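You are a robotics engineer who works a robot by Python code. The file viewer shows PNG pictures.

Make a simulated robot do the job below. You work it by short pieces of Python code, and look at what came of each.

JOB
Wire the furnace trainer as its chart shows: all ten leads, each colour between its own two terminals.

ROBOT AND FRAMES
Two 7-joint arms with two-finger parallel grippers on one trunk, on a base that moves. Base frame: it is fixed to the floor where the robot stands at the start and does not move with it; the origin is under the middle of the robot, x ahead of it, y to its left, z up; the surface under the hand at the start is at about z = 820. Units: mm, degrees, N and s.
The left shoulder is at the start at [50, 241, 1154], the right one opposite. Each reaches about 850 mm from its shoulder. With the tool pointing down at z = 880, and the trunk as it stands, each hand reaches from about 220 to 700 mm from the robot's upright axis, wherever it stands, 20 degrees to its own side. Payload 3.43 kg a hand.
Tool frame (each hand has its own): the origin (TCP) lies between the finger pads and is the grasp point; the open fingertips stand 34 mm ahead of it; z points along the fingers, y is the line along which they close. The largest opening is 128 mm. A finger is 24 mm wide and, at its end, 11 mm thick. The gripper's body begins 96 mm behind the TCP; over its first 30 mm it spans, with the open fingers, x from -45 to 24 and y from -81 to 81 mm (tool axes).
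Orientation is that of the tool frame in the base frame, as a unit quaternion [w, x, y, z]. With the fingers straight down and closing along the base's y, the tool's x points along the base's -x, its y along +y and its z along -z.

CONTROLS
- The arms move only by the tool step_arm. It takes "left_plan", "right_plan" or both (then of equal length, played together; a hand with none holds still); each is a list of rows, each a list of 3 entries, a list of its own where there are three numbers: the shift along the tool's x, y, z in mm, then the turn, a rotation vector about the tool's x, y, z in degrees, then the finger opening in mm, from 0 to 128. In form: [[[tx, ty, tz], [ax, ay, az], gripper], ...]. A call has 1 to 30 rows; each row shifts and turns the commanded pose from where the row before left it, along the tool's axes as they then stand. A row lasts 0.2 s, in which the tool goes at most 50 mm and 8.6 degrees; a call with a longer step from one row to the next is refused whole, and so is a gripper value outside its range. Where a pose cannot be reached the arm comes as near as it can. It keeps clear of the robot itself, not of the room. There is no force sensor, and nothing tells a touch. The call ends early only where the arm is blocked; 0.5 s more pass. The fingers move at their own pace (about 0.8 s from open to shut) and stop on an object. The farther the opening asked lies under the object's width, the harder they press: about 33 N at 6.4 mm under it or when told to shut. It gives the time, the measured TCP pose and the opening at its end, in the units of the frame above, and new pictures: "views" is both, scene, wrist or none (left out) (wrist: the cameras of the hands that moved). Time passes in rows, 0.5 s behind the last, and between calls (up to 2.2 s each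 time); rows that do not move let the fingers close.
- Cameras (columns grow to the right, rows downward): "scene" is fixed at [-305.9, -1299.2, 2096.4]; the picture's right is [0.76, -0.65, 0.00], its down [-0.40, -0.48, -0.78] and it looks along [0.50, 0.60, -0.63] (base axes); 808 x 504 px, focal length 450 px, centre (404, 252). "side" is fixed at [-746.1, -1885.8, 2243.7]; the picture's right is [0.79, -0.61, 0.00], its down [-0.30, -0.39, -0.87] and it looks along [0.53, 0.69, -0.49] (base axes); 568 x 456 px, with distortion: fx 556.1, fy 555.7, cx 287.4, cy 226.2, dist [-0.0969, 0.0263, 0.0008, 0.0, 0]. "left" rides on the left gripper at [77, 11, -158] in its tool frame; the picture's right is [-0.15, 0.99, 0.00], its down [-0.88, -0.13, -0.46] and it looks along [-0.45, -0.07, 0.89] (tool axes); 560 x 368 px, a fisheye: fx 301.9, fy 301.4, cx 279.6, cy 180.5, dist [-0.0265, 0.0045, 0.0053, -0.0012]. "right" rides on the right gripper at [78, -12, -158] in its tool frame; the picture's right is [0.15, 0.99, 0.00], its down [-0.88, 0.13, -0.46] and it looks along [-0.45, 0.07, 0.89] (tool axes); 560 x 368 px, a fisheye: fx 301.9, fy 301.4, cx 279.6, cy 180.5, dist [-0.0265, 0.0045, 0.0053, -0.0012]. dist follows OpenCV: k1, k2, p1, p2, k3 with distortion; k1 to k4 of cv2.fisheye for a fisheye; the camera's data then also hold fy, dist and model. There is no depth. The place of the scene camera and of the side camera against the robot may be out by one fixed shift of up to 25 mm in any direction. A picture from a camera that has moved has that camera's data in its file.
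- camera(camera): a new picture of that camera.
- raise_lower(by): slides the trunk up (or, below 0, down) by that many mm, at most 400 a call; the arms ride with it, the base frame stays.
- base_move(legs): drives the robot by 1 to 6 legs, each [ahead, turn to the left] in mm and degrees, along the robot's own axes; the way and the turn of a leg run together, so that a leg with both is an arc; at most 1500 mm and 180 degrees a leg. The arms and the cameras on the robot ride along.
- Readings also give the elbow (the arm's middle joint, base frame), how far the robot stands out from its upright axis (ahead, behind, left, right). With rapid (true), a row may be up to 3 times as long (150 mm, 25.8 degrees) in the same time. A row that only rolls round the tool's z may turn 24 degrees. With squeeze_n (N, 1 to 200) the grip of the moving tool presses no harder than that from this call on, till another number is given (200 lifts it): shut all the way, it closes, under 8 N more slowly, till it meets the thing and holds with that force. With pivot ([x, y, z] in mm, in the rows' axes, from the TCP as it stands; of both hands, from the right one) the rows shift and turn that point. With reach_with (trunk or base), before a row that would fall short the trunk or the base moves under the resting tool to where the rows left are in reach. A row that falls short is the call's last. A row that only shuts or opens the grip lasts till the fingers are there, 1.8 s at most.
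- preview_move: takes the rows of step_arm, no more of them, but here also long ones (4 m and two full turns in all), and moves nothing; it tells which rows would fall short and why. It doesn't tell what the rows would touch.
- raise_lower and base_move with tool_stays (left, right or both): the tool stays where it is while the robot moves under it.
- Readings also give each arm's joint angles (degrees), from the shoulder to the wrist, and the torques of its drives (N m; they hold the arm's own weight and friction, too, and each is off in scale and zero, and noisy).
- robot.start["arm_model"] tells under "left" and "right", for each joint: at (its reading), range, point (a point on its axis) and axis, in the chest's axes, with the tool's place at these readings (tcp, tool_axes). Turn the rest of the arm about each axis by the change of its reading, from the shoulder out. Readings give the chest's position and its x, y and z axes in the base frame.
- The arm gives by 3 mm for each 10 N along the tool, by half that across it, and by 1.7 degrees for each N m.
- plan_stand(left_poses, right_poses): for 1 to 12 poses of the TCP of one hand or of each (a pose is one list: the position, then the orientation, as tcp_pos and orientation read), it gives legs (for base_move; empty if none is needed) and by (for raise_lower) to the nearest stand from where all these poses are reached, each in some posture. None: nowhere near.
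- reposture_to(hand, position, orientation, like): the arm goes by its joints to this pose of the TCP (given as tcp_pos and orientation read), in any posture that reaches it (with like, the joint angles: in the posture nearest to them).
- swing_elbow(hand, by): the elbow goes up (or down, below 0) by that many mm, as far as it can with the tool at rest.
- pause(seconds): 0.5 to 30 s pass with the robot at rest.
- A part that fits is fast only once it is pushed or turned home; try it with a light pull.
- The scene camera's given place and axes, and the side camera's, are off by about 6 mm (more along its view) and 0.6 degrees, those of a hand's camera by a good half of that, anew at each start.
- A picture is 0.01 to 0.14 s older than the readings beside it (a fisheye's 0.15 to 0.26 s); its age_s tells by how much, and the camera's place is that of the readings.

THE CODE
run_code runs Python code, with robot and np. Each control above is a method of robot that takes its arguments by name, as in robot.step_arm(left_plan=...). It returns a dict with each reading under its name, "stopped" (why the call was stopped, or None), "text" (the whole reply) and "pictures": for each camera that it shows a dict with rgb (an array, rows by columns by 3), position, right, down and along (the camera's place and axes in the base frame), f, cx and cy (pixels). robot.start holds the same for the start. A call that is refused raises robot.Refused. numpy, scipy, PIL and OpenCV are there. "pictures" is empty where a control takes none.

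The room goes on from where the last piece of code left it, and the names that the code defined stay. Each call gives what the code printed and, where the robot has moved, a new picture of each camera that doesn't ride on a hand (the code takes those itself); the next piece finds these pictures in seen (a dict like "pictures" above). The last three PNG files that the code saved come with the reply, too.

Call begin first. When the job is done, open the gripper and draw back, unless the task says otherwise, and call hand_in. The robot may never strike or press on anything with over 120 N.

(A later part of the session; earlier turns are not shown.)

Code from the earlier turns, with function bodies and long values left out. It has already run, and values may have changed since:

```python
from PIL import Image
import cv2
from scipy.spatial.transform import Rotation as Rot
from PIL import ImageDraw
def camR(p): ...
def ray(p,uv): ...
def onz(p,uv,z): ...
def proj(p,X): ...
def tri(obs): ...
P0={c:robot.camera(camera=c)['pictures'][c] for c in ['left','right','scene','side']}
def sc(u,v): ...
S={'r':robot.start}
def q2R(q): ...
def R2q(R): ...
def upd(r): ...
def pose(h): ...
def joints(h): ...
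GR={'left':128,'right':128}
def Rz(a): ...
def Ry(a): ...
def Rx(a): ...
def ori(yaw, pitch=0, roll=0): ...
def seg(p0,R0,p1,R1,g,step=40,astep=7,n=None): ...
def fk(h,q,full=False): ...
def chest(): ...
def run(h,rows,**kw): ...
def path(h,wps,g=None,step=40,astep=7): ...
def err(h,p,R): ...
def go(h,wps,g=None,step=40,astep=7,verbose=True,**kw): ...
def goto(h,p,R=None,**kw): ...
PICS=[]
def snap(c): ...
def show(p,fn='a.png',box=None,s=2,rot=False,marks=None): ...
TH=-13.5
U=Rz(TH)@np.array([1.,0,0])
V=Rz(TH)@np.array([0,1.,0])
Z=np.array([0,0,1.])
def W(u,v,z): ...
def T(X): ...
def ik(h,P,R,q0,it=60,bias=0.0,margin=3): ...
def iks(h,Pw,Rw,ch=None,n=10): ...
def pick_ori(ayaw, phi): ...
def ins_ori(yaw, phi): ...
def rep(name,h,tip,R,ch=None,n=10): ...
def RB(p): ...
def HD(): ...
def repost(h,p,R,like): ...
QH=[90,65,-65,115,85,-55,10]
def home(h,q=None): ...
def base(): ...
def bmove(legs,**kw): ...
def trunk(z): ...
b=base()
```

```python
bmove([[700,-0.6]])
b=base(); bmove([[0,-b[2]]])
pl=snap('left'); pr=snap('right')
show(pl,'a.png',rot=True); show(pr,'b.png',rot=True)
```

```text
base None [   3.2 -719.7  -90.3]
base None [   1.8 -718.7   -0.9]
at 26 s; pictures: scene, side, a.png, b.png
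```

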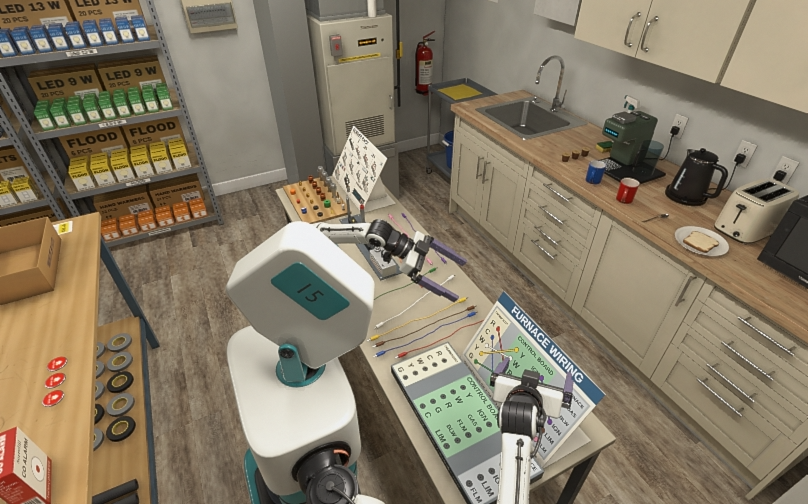

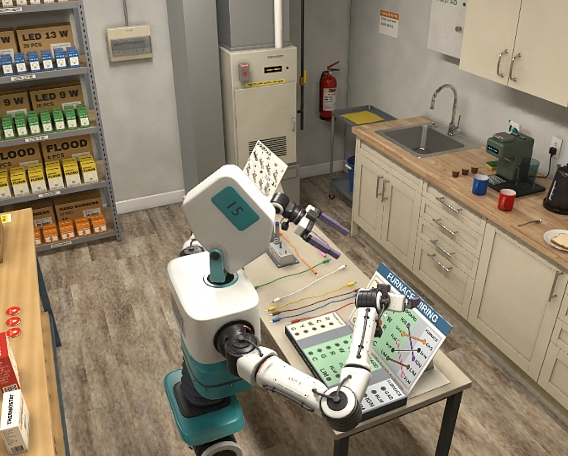

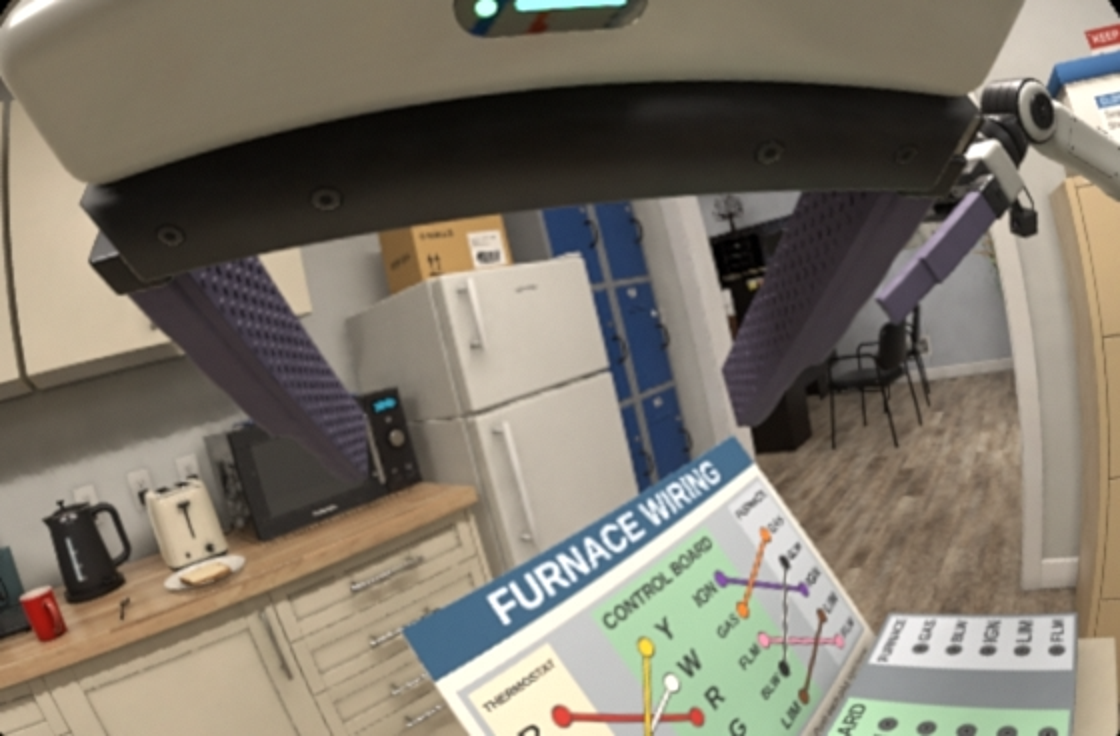

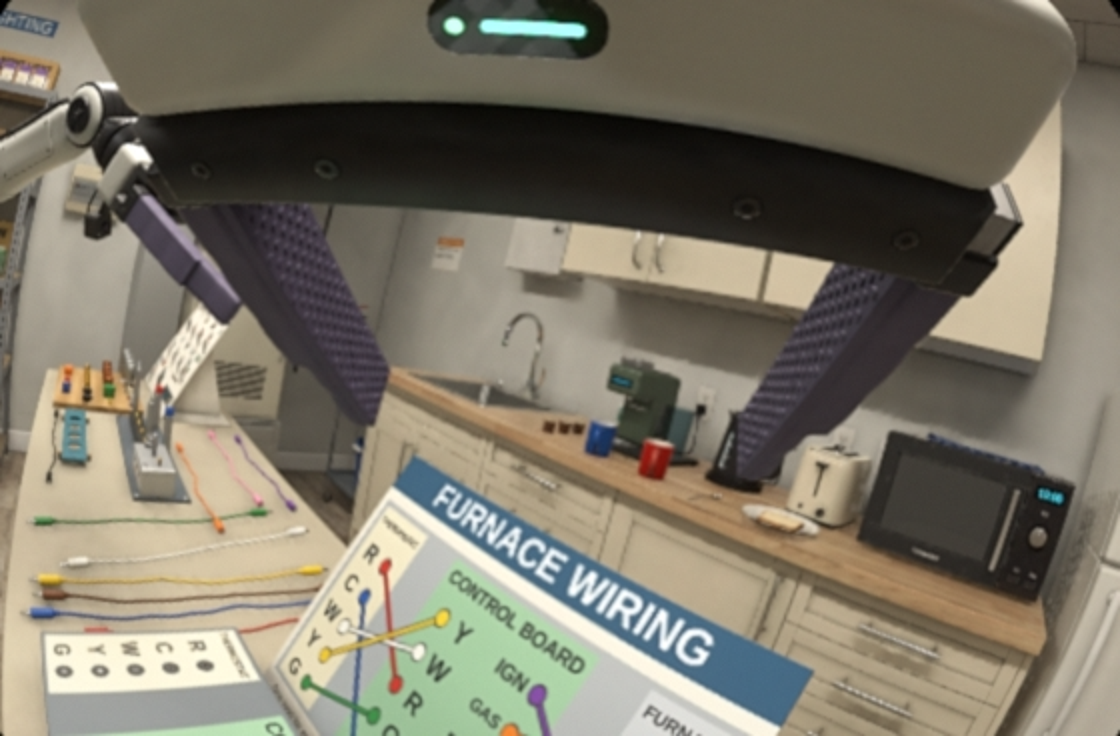

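```python
trunk(1180)
goto('left',W(520,-400,1180),None)
goto('right',W(560,-790,1020),ori(TH+10,12))
p=snap('right'); show(p,'a.png',s=2.5,rot=True)
```

```text
trunk None [-165.6, -699.6, 1176.1]
left at [ 412.8 -507.7 1177.7] err (array([ 0.5,  2.6, -2.3]), 0.2) grip 128.1 q [ 91.4  85.5 -68.4 109.  111.  -53.4 -21.5] chestz 1176.2
right at [ 359.7 -899.9 1020.3] err (array([-0.4, -1. ,  0.3]), 0.4) grip 128.2 q [ 95.8  19.  -85.4  79.2  85.  -90.   49.3] chestz 1179.2
at 31 s; pictures: scene, side, a.png
```

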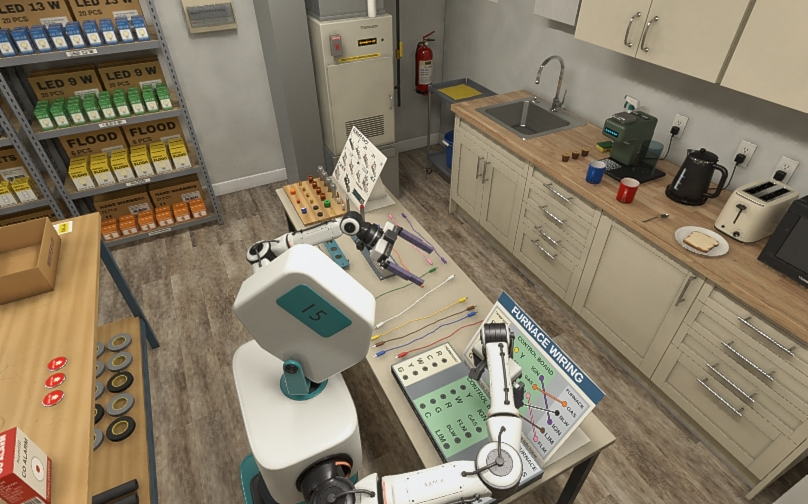

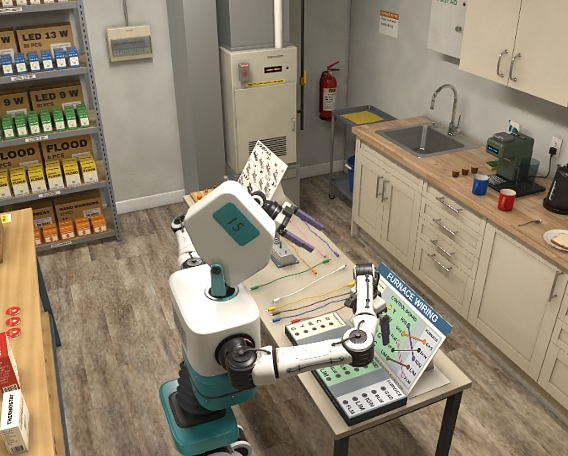

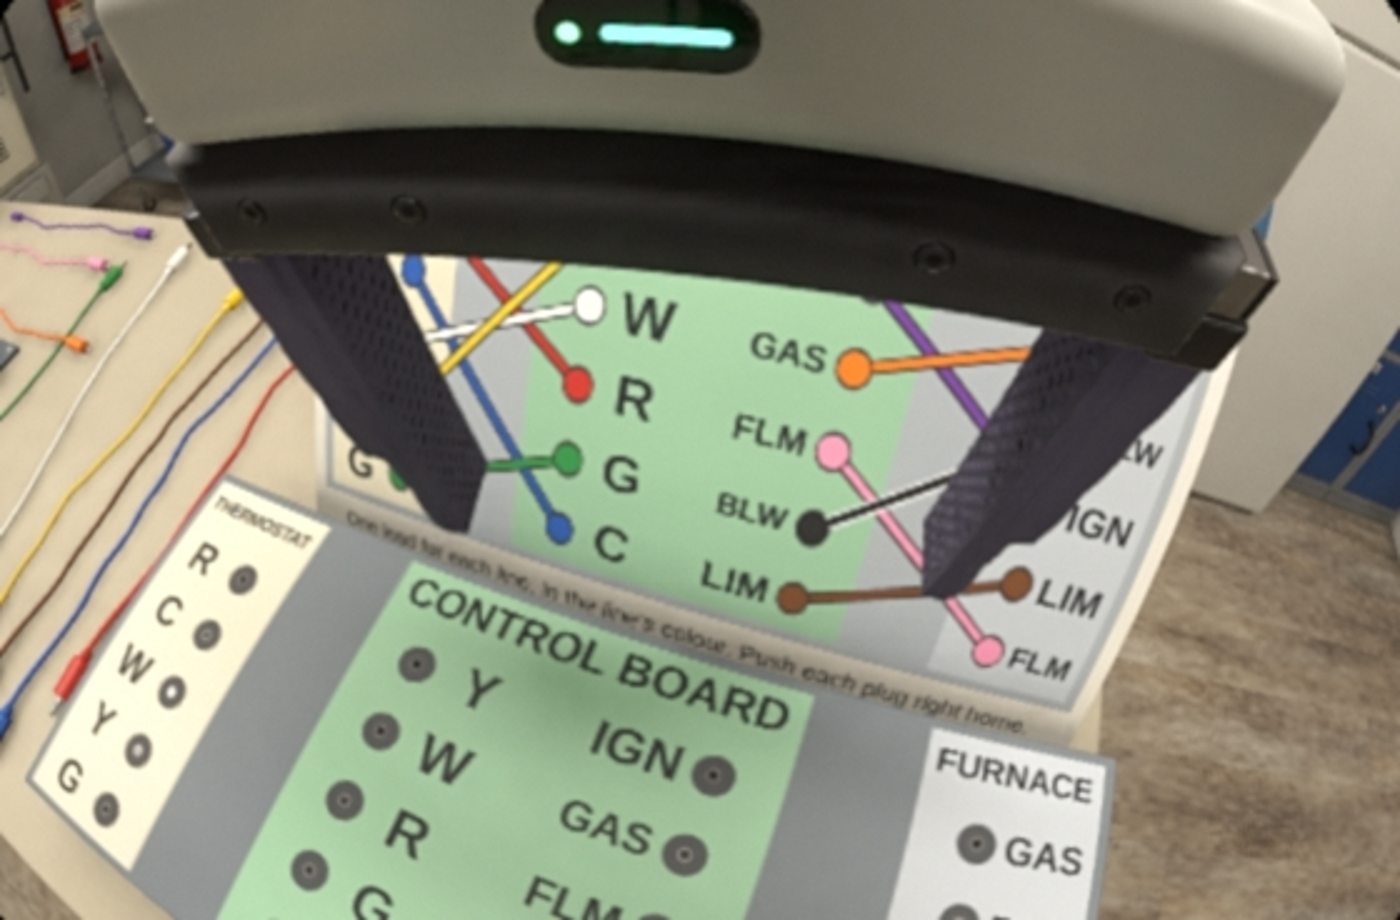

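```python
def un(x,y,s=2.5,Wd=560,H=368): # pixel in rotated enlarged picture -> raw pixel
    return (Wd-(x+.5)/s-.5,H-(y+.5)/s-.5)
pA=PICS[0]; pB=p
for nm,a,b in [('T0',(626,619),(243,579)),('T4',(625,851),(106,808)),('L0',(821,618),(416,664)),('R0',(1026,609),(713,775)),('F0',(1158,598),(976,844))]:
    X,e=tri([(pA,un(*a)),(pB,un(*b))]); print(nm,T(X),e)
CAL={'right':[p],'left':[]}
for (u,v,z,yaw,pit) in [(500,-800,1000,20,10),(480,-760,1000,50,20),(470,-720,980,85,30),(470,-850,960,90,35),(480,-700,960,55,35),(500,-660,1020,35,10)]:
    goto('right',W(u,v,z),ori(TH+yaw,pit))
    robot.pause(seconds=0.5)
    CAL['right'].append(snap('right'))
def sheet(ps,fn,cols=2,s=1,rot=True,marks=None):
    ims=[show(p,None,s=s,rot=rot,marks=None if marks is None else marks[i]) for i,p in enumerate(ps)]
    return sheet2(ims,fn,cols)
def sheet2(ims,fn,cols=2):
    w=max(i.size[0] for i in ims); h=max(i.size[1] for i in ims); rows=(len(ims)+cols-1)//cols
    im=Image.new('RGB',(w*cols,h*rows))
    for i,x in enumerate(ims): im.paste(x,((i%cols)*w,(i//cols)*h))
    im.save(fn)
sheet(CAL['right'][1:],'a.png',2)
```

```text
T0 [ 539.6 -558.1  856.2] [array([0.1, 0.2]), array([-0. , -0.2])]
T4 [ 395.9 -557.4  856.3] [array([0.6, 0.9]), array([-0.2, -1.1])]
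L0 [ 538.3 -672.8  858.4] [array([0.2, 0.3]), array([-0.1, -0.4])]
R0 [ 537.9 -811.4  859.9] [array([0.4, 0.4]), array([-0.3, -0.9])]
F0 [ 536.7 -924.4  862.5] [array([0.6, 0.4]), array([-0.5, -1.1])]
right at [ 300.1 -894.7  997.9] err (array([ 0.7, -0.1, -2.1]), 0.69) grip 128.2 q [ 93.6  26.8 -85.7  95.8  86.1 -88.4  48.6] chestz 1179.0
right at [ 289.8 -848.8 1001.5] err (array([0.5, 2.3, 1.5]), 0.13) grip 128.2 q [ 90.2  29.6 -82.3 104.1  84.  -79.4  24.2] chestz 1179.0
right at [ 289.  -808.5  981.2] err (array([0.1, 1.3, 1.2]), 0.54) grip 128.2 q [ 82.3  29.7 -78.5  98.   94.  -70.3 -19.1] chestz 1176.9
right at [ 257.7 -938.4  958. ] err (array([-0.9, -2.2, -2. ]), 0.86) grip 128.2 q [ 72.8  51.1 -72.5 100.3 105.5 -70.3 -46.9] chestz 1179.4
right at [ 305.1 -791.1  962.3] err (array([1.8, 1.6, 2.3]), 0.51) grip 128.2 q [ 79.9  28.9 -82.2 109.   67.7 -64.1  26.2] chestz 1175.8
right at [ 331.2 -759.8 1018.8] err (array([-0.9, -1.3, -1.2]), 0.21) grip 128.2 q [ 93.3   3.1 -80.5  76.   85.1 -92.2  37. ] chestz 1175.7
at 42 s; pictures: scene, side, a.png
```

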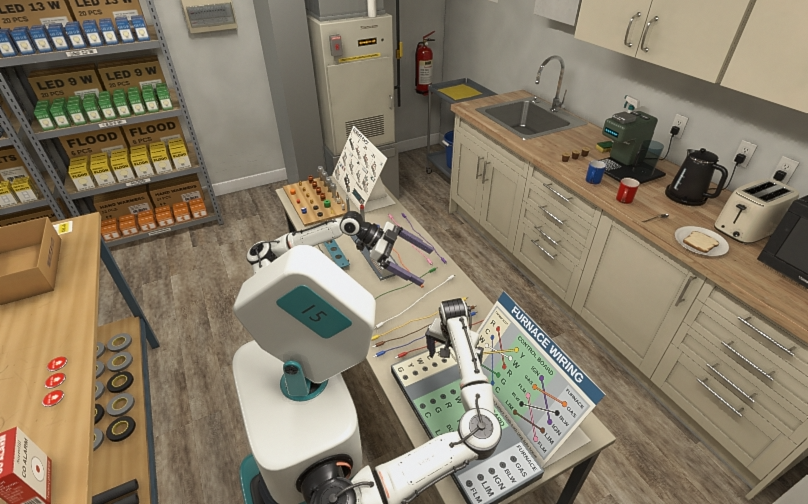

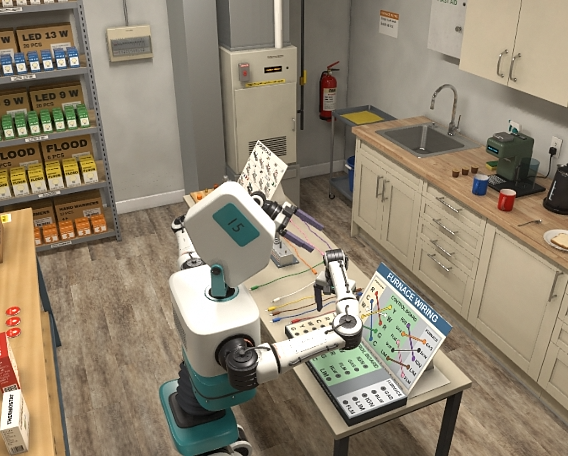

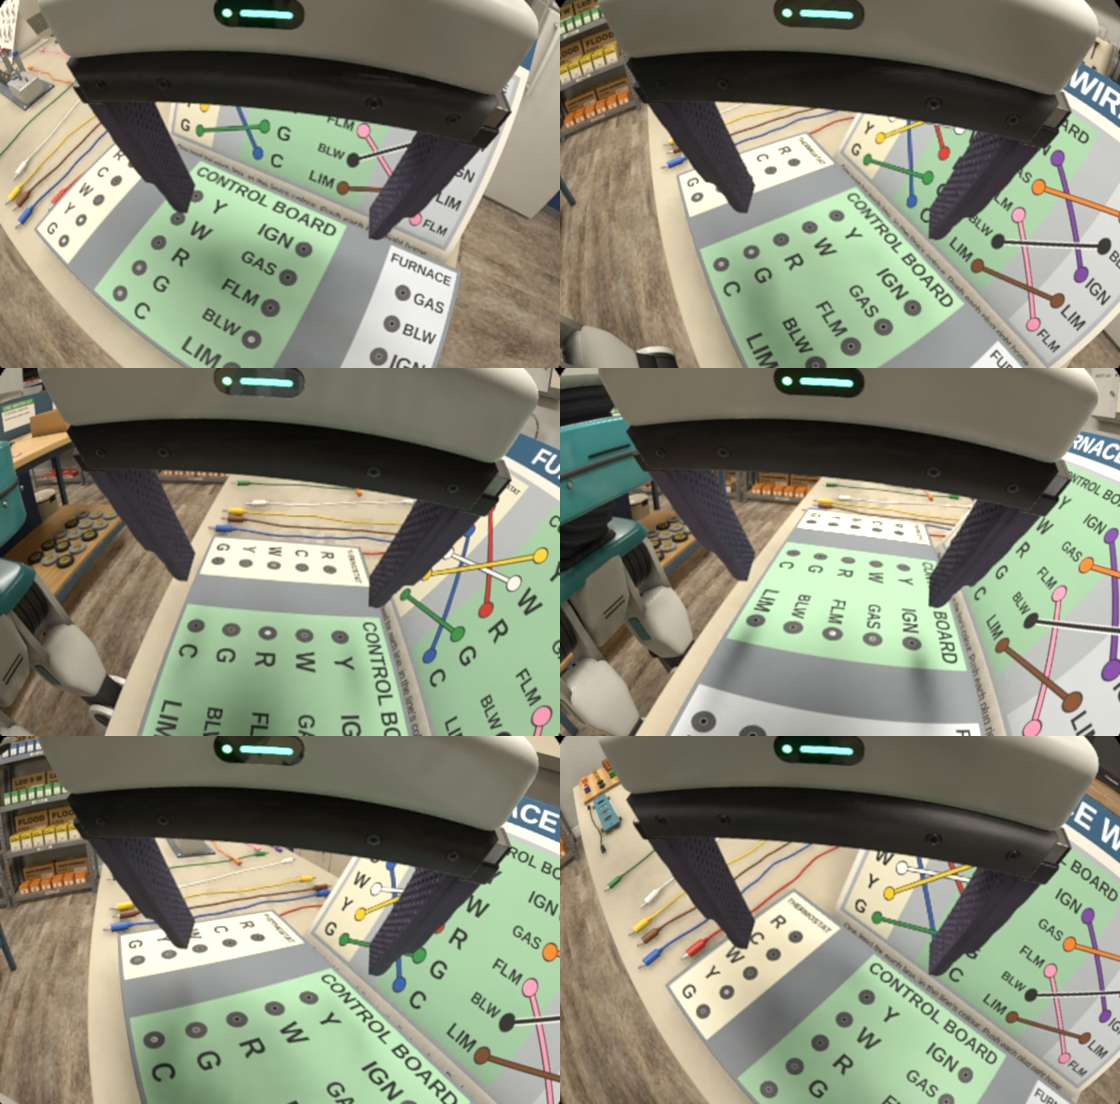

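```python
goto('right',W(480,-1030,1100),ori(TH+70,45))
for (u,v,z,yaw,pit) in [(500,-560,1020,-30,20),(490,-680,1000,-50,20),(470,-740,980,-85,30),(470,-590,960,-90,35),(480,-850,960,-65,35),(510,-760,1010,-25,10)]:
    goto('left',W(u,v,z),ori(TH+yaw,pit))
    robot.pause(seconds=0.5)
    CAL['left'].append(snap('left'))
goto('left',W(500,-450,1050),ori(TH-50,35))
def rect(p,C,half=14,res=0.25,ex=None,ey=None):
    ex=U if ex is None else ex; ey=V if ey is None else ey
    g=np.arange(-half,half+1e-6,res); A,B=np.meshgrid(g,g)
    X=C+A.reshape(-1,1)*ex+B.reshape(-1,1)*ey
    uv=proj(p,X).reshape(len(g),len(g),2).astype(np.float32)
    return cv2.remap(p['rgb'],uv[...,0],uv[...,1],cv2.INTER_CUBIC,borderValue=(255,0,255)),g
SK0={}
for c,v in zip('TLRF',(-558,-673,-811,-925)):
    for i in range(5): SK0[c+str(i)]=W(539-36*i,v,858)
def topview(p,u0,u1,v0,v1,z,res=0.5,grid=None):
    us=np.arange(u1,u0,-res); vs=np.arange(v1,v0,-res); B,A=np.meshgrid(vs,us)
    X=A.reshape(-1,1)*U+B.reshape(-1,1)*V+Z*z
    uv=proj(p,X).reshape(len(us),len(vs),2).astype(np.float32)
    im=Image.fromarray(cv2.remap(p['rgb'],uv[...,0],uv[...,1],cv2.INTER_CUBIC))
    if grid:
        d=ImageDraw.Draw(im)
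        for u in range(int(np.ceil(u0/grid))*grid,int(u1)+1,grid):
            y=(u1-u)/res; d.line([0,y,8,y],fill=(255,0,255)); d.text((10,y-5),str(u),fill=(255,0,255))
        for v in range(int(np.ceil(v0/grid))*grid,int(v1)+1,grid):
            x=(v1-v)/res; d.line([x,0,x,8],fill=(255,0,255)); d.text((x-12,10),str(v),fill=(255,0,255))
    return im
sheet2([topview(p,350,600,-1000,-490,858,1,50) for p in CAL['left']+CAL['right'][1:5]],'a.png',2)
```

```text
right at [  224.5 -1112.9  1099.5] err (array([-1.8,  0.7, -0.5]), 0.39) grip 128.2 q [ 75.9  74.3 -56.9  94.5 122.  -79.9 -48.9] chestz 1178.6
left at [ 354.7 -663.6 1018.9] err (array([-0.8, -2.4, -1.1]), 0.44) grip 128.1 q [ 92.9  47.5 -82.3 110.1  84.  -82.   34. ] chestz 1179.0
left at [ 315.4 -779.5 1001.4] err (array([-2.3, -3.9,  1.4]), 0.27) grip 128.1 q [ 91.7  30.4 -83.9 102.9  85.2 -78.2  23.4] chestz 1178.1
left at [ 285.3 -825.   979.9] err (array([ 1. ,  4.3, -0.1]), 0.38) grip 128.1 q [ 84.   29.2 -80.4  98.2  94.8 -68.4 -17.5] chestz 1173.1
left at [ 315.8 -681.8  961. ] err (array([-3.5,  1.6,  1. ]), 0.29) grip 128.1 q [ 74.6  53.2 -73.8 102.3 105.8 -69.7 -45.4] chestz 1175.8
left at [ 274.7 -940.   959. ] err (array([ 6.4, -1.4, -1. ]), 0.42) grip 128.1 q [ 82.1  12.1 -84.4  92.6  72.4 -61.   17.7] chestz 1173.5
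left at [ 317.5 -859.1 1011. ] err (array([-1., -1.,  1.]), 0.41) grip 128.1 q [ 95.2   6.6 -83.2  77.6  86.6 -91.4  46.7] chestz 1168.1
left at [ 378.8 -552.6 1050.3] err (array([-2.3,  1.7,  0.3]), 0.55) grip 128.1 q [ 80.1  73.7 -66.9 109.6 100.5 -69.2 -14.4] chestz 1181.5
at 59 s; pictures: scene, side, a.png
```

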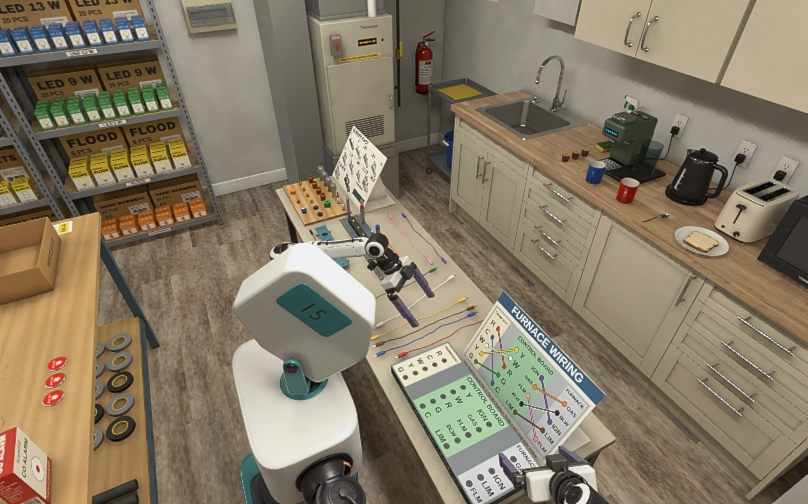

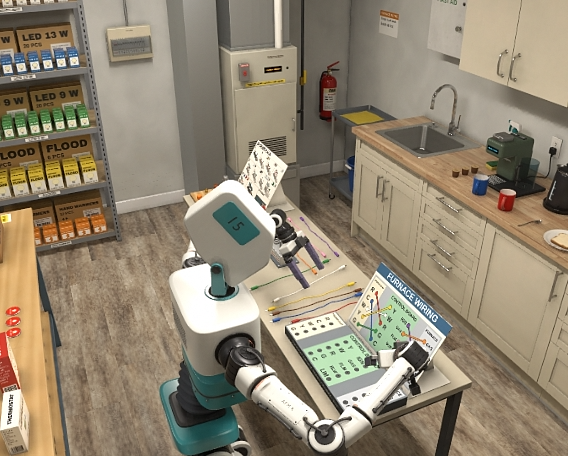

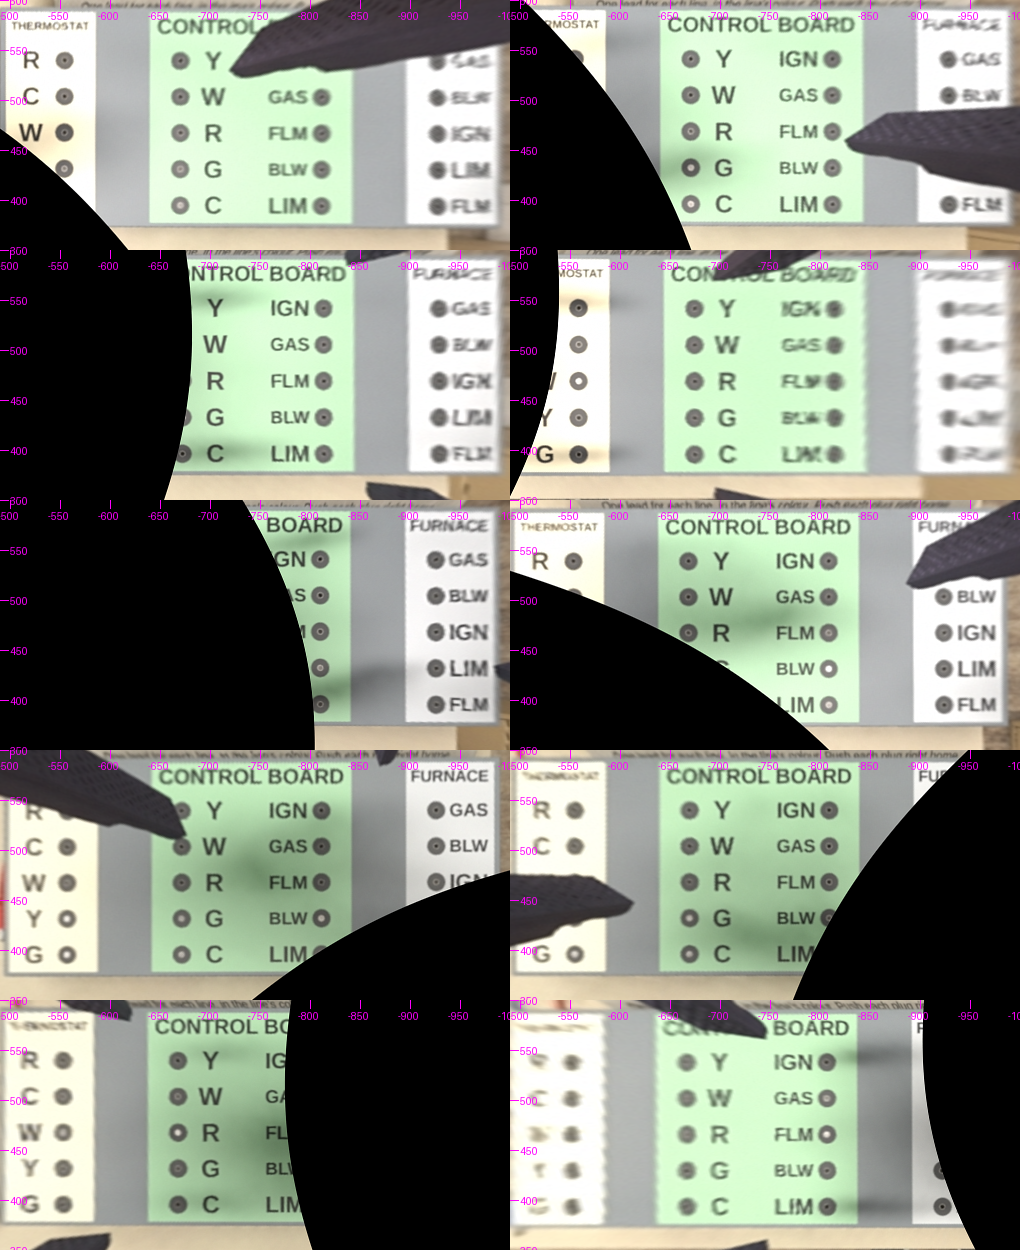

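```python
from scipy import ndimage as ndi
from scipy.optimize import least_squares
def find_sock(p,C,search=7,rad=9.0,minfrac=0.7):
    uv=proj(p,C)
    if not(6<uv[0]<554 and 6<uv[1]<362): return None
    d=C-np.array(p['position']); 
    if d@np.array(p['along'])<0 or np.linalg.norm(d)>430 or -d[2]/np.linalg.norm(d)<0.38: return None
    res=0.5; im,g=rect(p,C,half=14+search,res=res)
    G=im[...,1].astype(np.float32)
    k=np.arange(-13,13.01,res); rr=np.hypot(*np.meshgrid(k,k))
    inn=((rr>5)&(rr<rad-1)).astype(np.float32); out=((rr>rad+1)&(rr<rad+3.5)).astype(np.float32)
    ker=out/out.sum()-inn/inn.sum()
    sc_=cv2.matchTemplate(G,ker,cv2.TM_CCORR)
    iy,ix=np.unravel_index(sc_.argmax(),sc_.shape)
    if sc_.max()<25: return None
    c=np.array([g[ix+len(k)//2],g[iy+len(k)//2]])
    for it in range(2):
        P=[]
        rs=np.arange(rad-3.5,rad+3.51,0.125)
        for a in np.radians(np.arange(0,360,7.5)):
            x=(c[0]+rs*np.cos(a)-g[0])/res; y=(c[1]+rs*np.sin(a)-g[0])/res
            pr=ndi.map_coordinates(G,[y,x],order=1)
            lo=pr[:10].mean(); hi=pr[-14:].mean()
            if hi-lo<35 or pr.min()<8: continue
            j=np.where((pr[:-1]<(lo+hi)/2)&(pr[1:]>=(lo+hi)/2))[0]
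            if len(j)!=1: continue
            j=j[0]; r=rs[j]+0.125*((lo+hi)/2-pr[j])/(pr[j+1]-pr[j])
            P.append(c+r*np.array([np.cos(a),np.sin(a)]))
        if len(P)<48*minfrac: return None
        P=np.array(P)
        s=least_squares(lambda x:np.hypot(*(P-x[:2]).T)-x[2],[*c,rad],loss='soft_l1',f_scale=0.2)
        c=s.x[:2]
    rms=np.sqrt(np.mean(s.fun**2))
    if rms>0.45 or abs(s.x[2]-rad)>1.0: return None
    return proj(p,C+c[0]*U+c[1]*V),s.x[2],rms
OBS=[]
for h in CAL:
    for p in CAL[h]:
        n=0
        for k,C in SK0.items():
            f=find_sock(p,C)
            if f: OBS.append((p,k,f[0],f[1])); n+=1
        print(h,p['id'],n,end='; ')
print(np.mean([o[3] for o in OBS]))
def corr(p,x):
    R=camR(p); q=dict(p); q['position']=np.array(p['position'])+R@x[:3]
    R2=R@Rot.from_rotvec(np.radians(x[3:6])).as_matrix()
    q['right'],q['down'],q['along']=R2.T; return q
def grid(x):
    # u,v,z,yaw, pitch, 3 column offsets
    o={}
    for c,dv in zip('TLRF',(0,x[5],x[6],x[7])):
        for i in range(5): o[c+str(i)]=W(x[0],x[1],x[2])+Rz(TH+x[3])@np.array([-i*x[4],-dv,0])
    return o
ids=sorted({o[0]['id'] for o in OBS})
def resid(x,per=True):
    G=grid(x[:8]); r=[]
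    for j,i in enumerate(ids):
        ob=[o for o in OBS if o[0]['id']==i]; p=ob[0][0]
        q=corr(p,x[8:14] if p['name']=='left' else x[14:20])
        if per: q=corr(q,x[20+6*j:26+6*j])
        r.append(((np.atleast_2d(proj(q,[G[o[1]] for o in ob]))-np.array([o[2] for o in ob]))/0.15).ravel())
    r.append(x[8:20]/np.tile([4,4,4,.5,.5,.5],2))
    if per: r.append(x[20:]/np.tile([.5,.5,.5,.1,.1,.1],len(ids)))
    return np.concatenate(r)
x0=np.r_[539,-558,858,0,36,115,253,367,np.zeros(12)]
np.set_printoptions(precision=2)
s=least_squares(lambda x:resid(x,False),x0,loss='soft_l1'); print(s.x,np.sqrt(np.mean(s.fun**2))*.15)
s2=least_squares(resid,np.r_[s.x,np.zeros(6*len(ids))],loss='soft_l1'); print(s2.x[:20],np.sqrt(np.mean(s2.fun[:2*len(OBS)]**2))*.15); print(s2.x[20:].reshape(-1,6))
```

```text
right 3 12; right 4 15; right 5 11; right 6 10; right 7 11; right 8 10; right 9 11; left 10 11; left 11 10; left 12 10; left 13 15; left 14 10; left 15 13; 8.88118921292642
[ 536.66 -556.86  857.41   -0.07   35.73  114.41  253.91  367.94   -5.     -2.49    2.78   -0.07    0.13    0.12    0.88   -3.31   -0.55   -0.07    0.1
    0.21] 0.46804605786150894
[ 538.2  -556.32  858.62   -0.08   35.9   114.7   254.44  369.15   -4.42   -1.64    1.12   -0.21    0.24    0.18    0.82   -1.86   -2.63   -0.1    -0.06
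    0.12] 0.05701419859880077
[[-1.    0.1  -1.16 -0.31  0.17 -0.01]
 [ 0.65  0.1   0.98 -0.05 -0.05  0.05]
 [ 0.15  0.13  0.2   0.03  0.01 -0.03]
 [ 0.38  0.17  0.03  0.03  0.12  0.  ]
 [-0.17 -0.2   0.2   0.01 -0.02 -0.01]
 [-0.19 -0.35  0.03  0.04 -0.12  0.02]
 [-0.04 -0.04 -1.01  0.04 -0.04 -0.01]
 [-0.08  0.23 -0.03 -0.01  0.09 -0.1 ]
 [-0.1  -0.23  0.35  0.11  0.03  0.02]
 [-0.14 -0.48  0.08  0.05 -0.07 -0.02]
 [ 0.03 -1.19  0.19 -0.08 -0.02  0.01]
 [ 0.03  0.65 -0.04  0.    0.07  0.01]
 [ 0.23  0.61 -1.17 -0.07 -0.1   0.05]]
at 59 s; pictures: none, as the robot has not moved
```

```python
def res2(y): return resid(np.r_[y[:4],36,115,255,370,y[4:]])
s3=least_squares(res2,np.r_[s2.x[:4],s2.x[8:]],loss='soft_l1'); print(s3.x[:16],np.sqrt(np.mean(s3.fun[:2*len(OBS)]**2))*.15)
GP=s3.x[:4]; SK=grid(np.r_[GP,36,115,255,370]); CC={'left':s3.x[4:10],'right':s3.x[10:16]}
ZP=GP[2]
def snap(c,wait=0):
    if wait: upd(robot.pause(seconds=wait))
    r=upd(robot.camera(camera=c)); p=dict(r['pictures'][c]); p['name']=c
    if c in GR:
        p['tcp'],p['R']=pose(c); p['grip']=S['r'][c+'_grip_width']; p=corr(p,CC[c])
    p['base']=list(S['r']['robot x, y, heading'])
    PICS.append(p); p['id']=len(PICS)-1
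    return p
LV=[]
for (u,v,z,yaw,pit) in [(420,-400,930,-75,30),(450,-400,930,-30,10)]:
    goto('left',W(u,v,z),ori(TH+yaw,pit))
    print(pose('left')[0]); upd(robot.pause(seconds=1)); print(pose('left')[0])
    LV.append(snap('left'))
sheet(LV,'a.png',1,s=2)
sheet2([topview(p,340,500,-480,-250,826,0.25,20) for p in LV],'b.png',1)
```

```text
[ 538.34 -555.92  858.34   -0.09   -4.46   -1.57    0.57   -0.2     0.24    0.19    0.87   -1.84   -3.16   -0.09   -0.07    0.13] 0.05745194282675806
left at [ 316.2 -486.3  928.7] err (array([ 1.2,  0.7, -1.3]), 0.35) grip 128.1 q [ 64.9  82.6 -71.6 107.8 109.3 -66.4 -55.7] chestz 1181.5
[ 316.2 -486.3  928.7]
[ 316.4 -486.4  929. ]
left at [ 342.2 -492.7  929.8] err (array([-2. ,  1.3, -0.2]), 0.44) grip 128.1 q [ 73.2  70.5 -74.1 112.6  82.6 -82.1  12.3] chestz 1182.9
[ 342.2 -492.7  929.8]
[ 342.  -492.9  929.7]
at 64 s; pictures: scene, side, a.png, b.png
```

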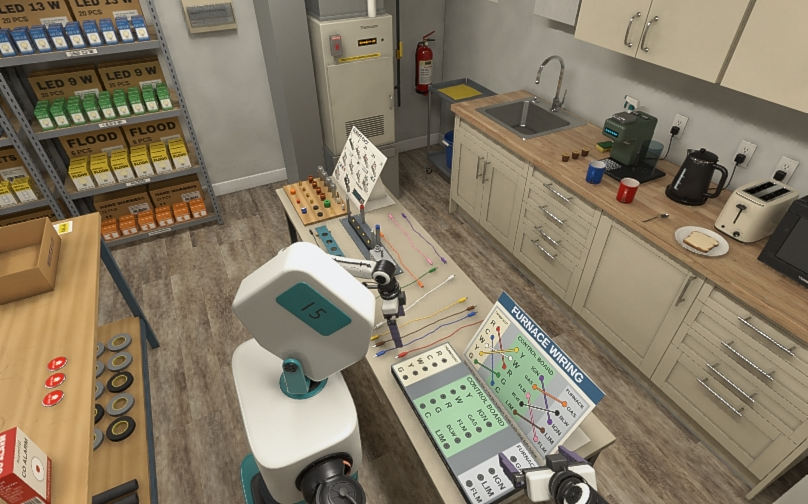

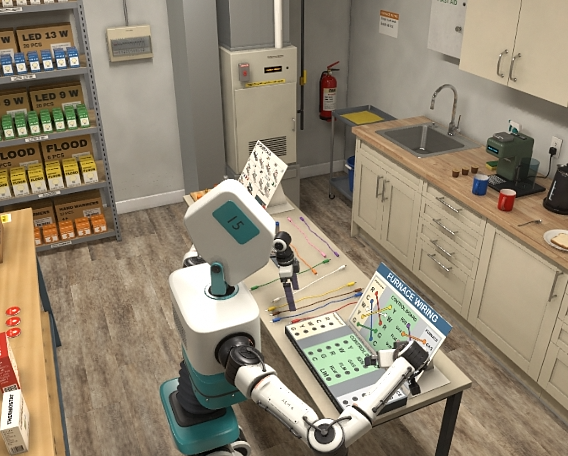

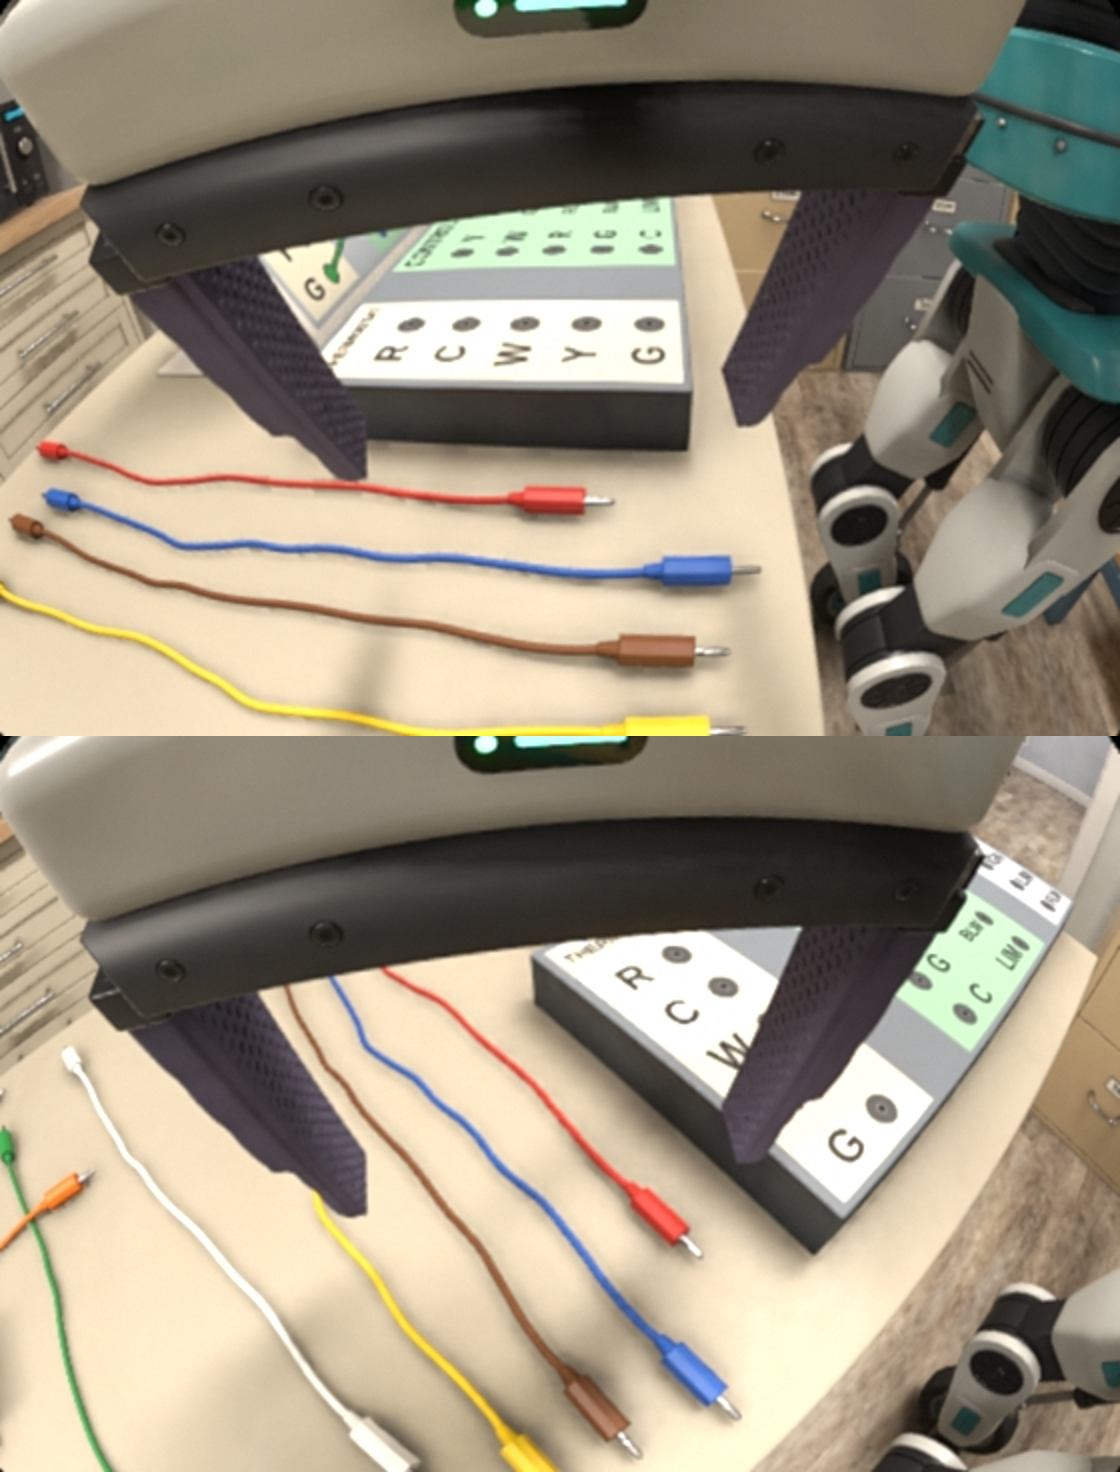

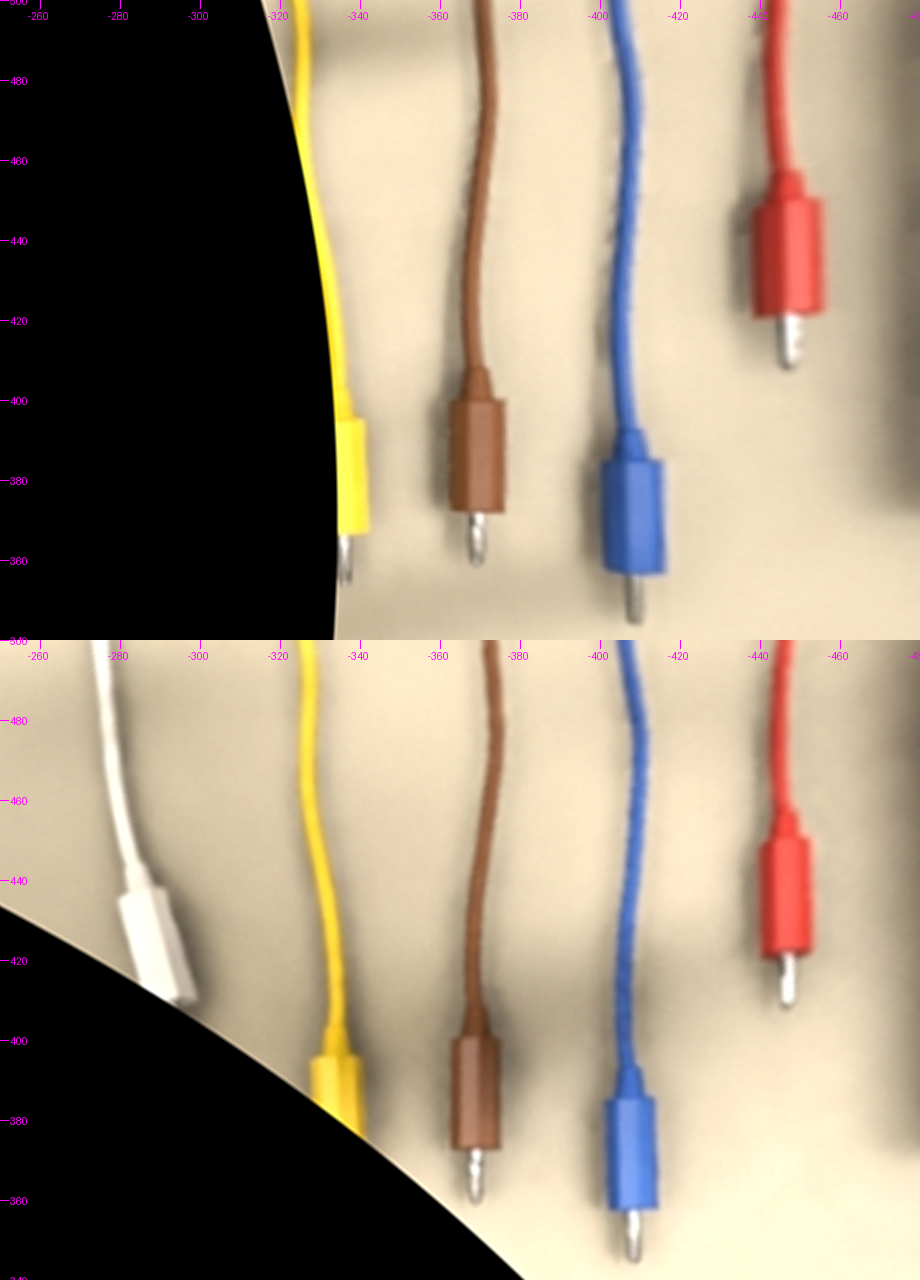

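```python
def pv(h,wps,g=None):
    rows,_,_=path(h,wps,g,step=300,astep=60)
    r=robot.preview_move(**{h+'_plan':rows}); print('preview',h,r['text'][:600]); return r
goto('left',W(560,-350,1020),None)
R=pick_ori(0,50)
wp=[(W(700,-330,950),R)]
pv('left',wp)
go('left',wp,g=40)
print(T(S['r']['left_elbow']))
p=snap('left',0.5); show(p,'a.png',s=2)
topview(p,640,900,-560,-30,826,0.5,20).save('b.png')
```

```text
left at [ 466.3 -475.1 1019.9] err (array([ 3.5, -4. , -0.1]), 0.28) grip 128.1 q [ 84.9  54.3 -69.2  77.5  84.6 -95.6  -7.4] chestz 1182.9
preview left every row is in reach
left at [ 603.8 -481.8  949.8] err (array([ 0.2,  2.5, -0.2]), 0.34) grip 39.7 q [  85.4   57.1  -97.7   79.8   57.3  -35.3 -137.1] chestz 1180.1
[ 239.68 -230.72 1161.3 ]
at 71 s; pictures: scene, side, a.png, b.png
```

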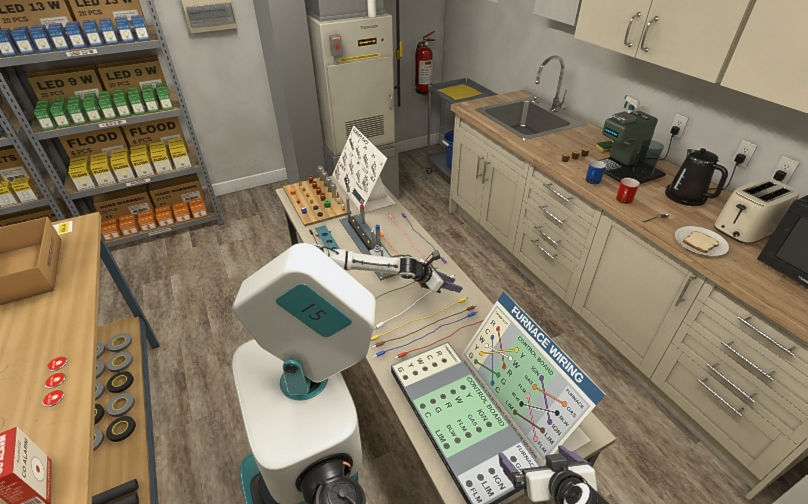

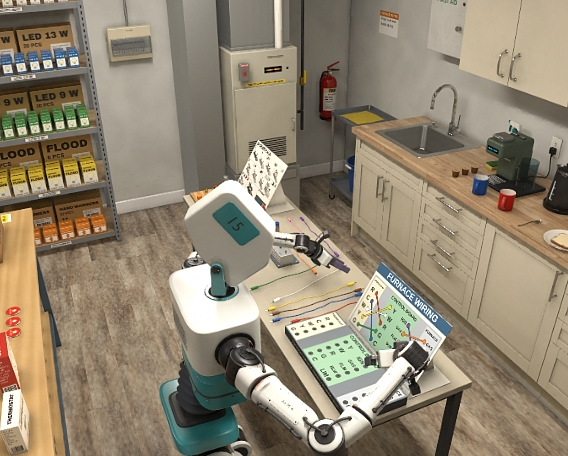

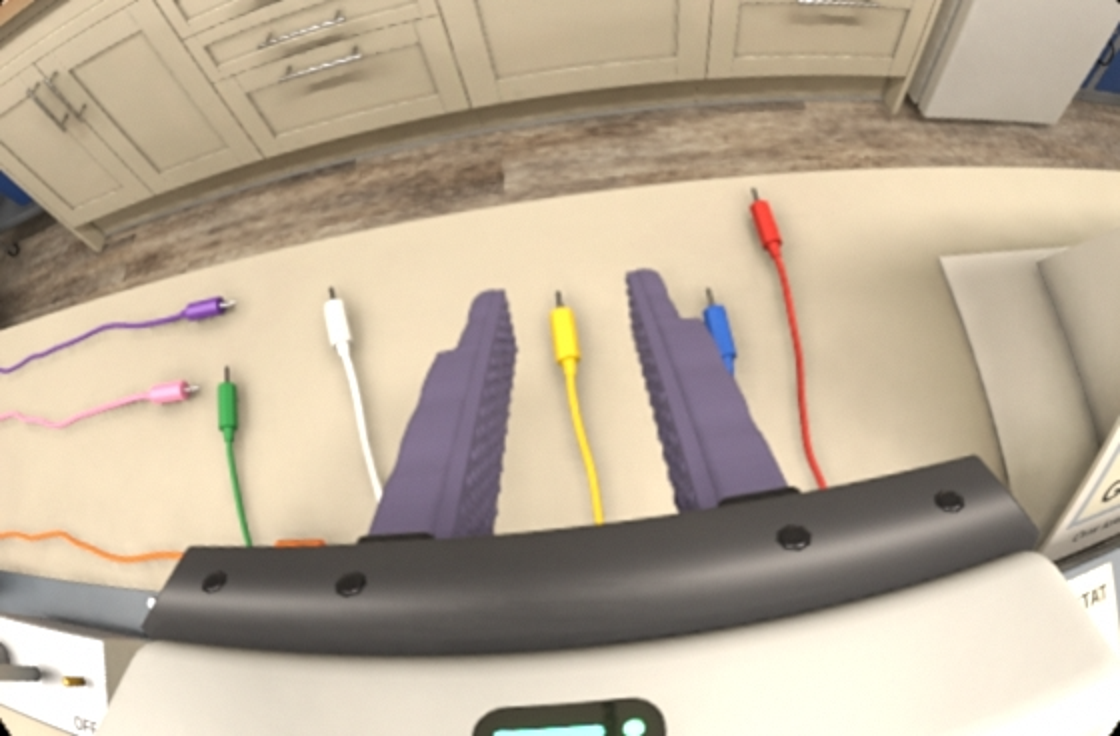

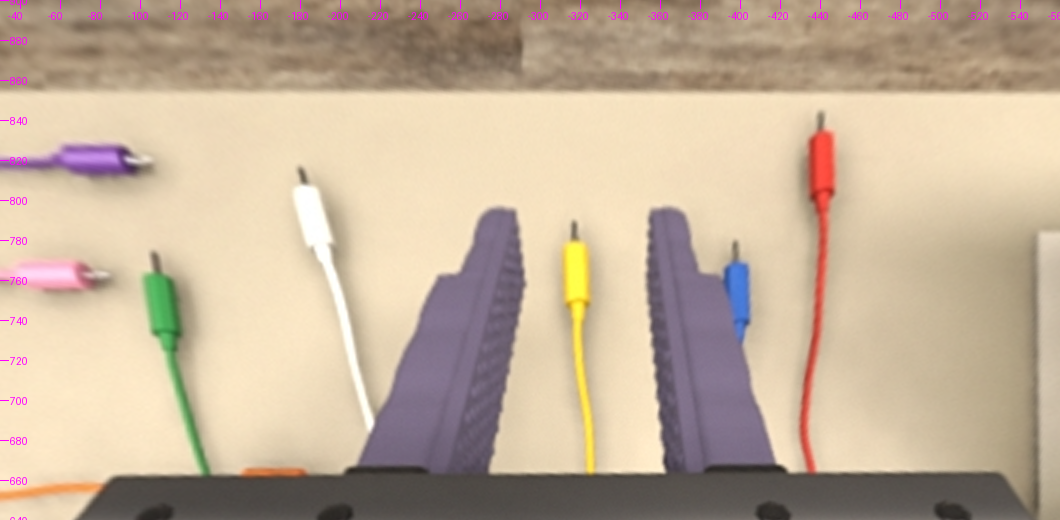

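```python
def toolcam(p):
    q=dict(p); R=p['R']; q['position']=R.T@(np.array(p['position'])-p['tcp'])
    for k in ('right','down','along'): q[k]=R.T@np.array(p[k])
    return q
def planeview(p,O,ex,ey,x0,x1,y0,y1,res=0.1,grid=5):
    xs=np.arange(x0,x1,res); ys=np.arange(y0,y1,res); A,B=np.meshgrid(xs,ys)
    X=O+A.reshape(-1,1)*ex+B.reshape(-1,1)*ey
    uv=proj(p,X).reshape(len(ys),len(xs),2).astype(np.float32)
    im=Image.fromarray(cv2.remap(p['rgb'],uv[...,0],uv[...,1],cv2.INTER_CUBIC)); d=ImageDraw.Draw(im)
    if grid:
        for x in range(int(np.ceil(x0/grid))*grid,int(x1)+1,grid):
            for y in range(int(np.ceil(y0/grid))*grid,int(y1)+1,grid):
                a=(x-x0)/res;b=(y-y0)/res; k=3 if (x==0 or y==0) else 1
                d.line([a-k,b,a+k,b],fill=(255,0,255)); d.line([a,b-k,a,b+k],fill=(255,0,255))
            d.text(((x-x0)/res-6,2),str(x),fill=(255,0,255))
        for y in range(int(np.ceil(y0/grid))*grid,int(y1)+1,grid): d.text((2,(y-y0)/res-5),str(y),fill=(255,0,255))
    return im
tc=toolcam(p); print(tc['position'])
ex,ey,ez=np.eye(3)
im1=planeview(tc,np.array([12.,0,0]),ey,ez,-40,40,-10,50,0.125)
goto('left',W(560,-480,980),ori(TH-0,45,180))
goto('right',W(500,-620,1010),ori(TH+80,50))
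pr=snap('right',0.5); pL,RL=pose('left')
show(pr,'b.png',rot=True)
im2=planeview(pr,pL+RL@[0,31,0],RL[:,0],RL[:,2],-40,40,-10,50,0.125)
sheet2([im1,im2],'a.png',2)
print(RL[:,1]@V)
```

```text
[  77.08    7.18 -158.06]
left at [ 428.8 -598.1  977.8] err (array([-3.7, -0.6, -2.2]), 0.58) grip 39.7 q [  87.1   59.1  -93.7  120.7   42.7  -67.3 -107.1] chestz 1180.1
right at [ 346.6 -721.  1009.7] err (array([ 5.2, -1.4, -0.3]), 0.09) grip 128.2 q [ 73.3  21.1 -71.7  91.4  88.  -53.7 -17.6] chestz 1182.9
-0.9999887408466553
at 75 s; pictures: scene, side, b.png, a.png
```

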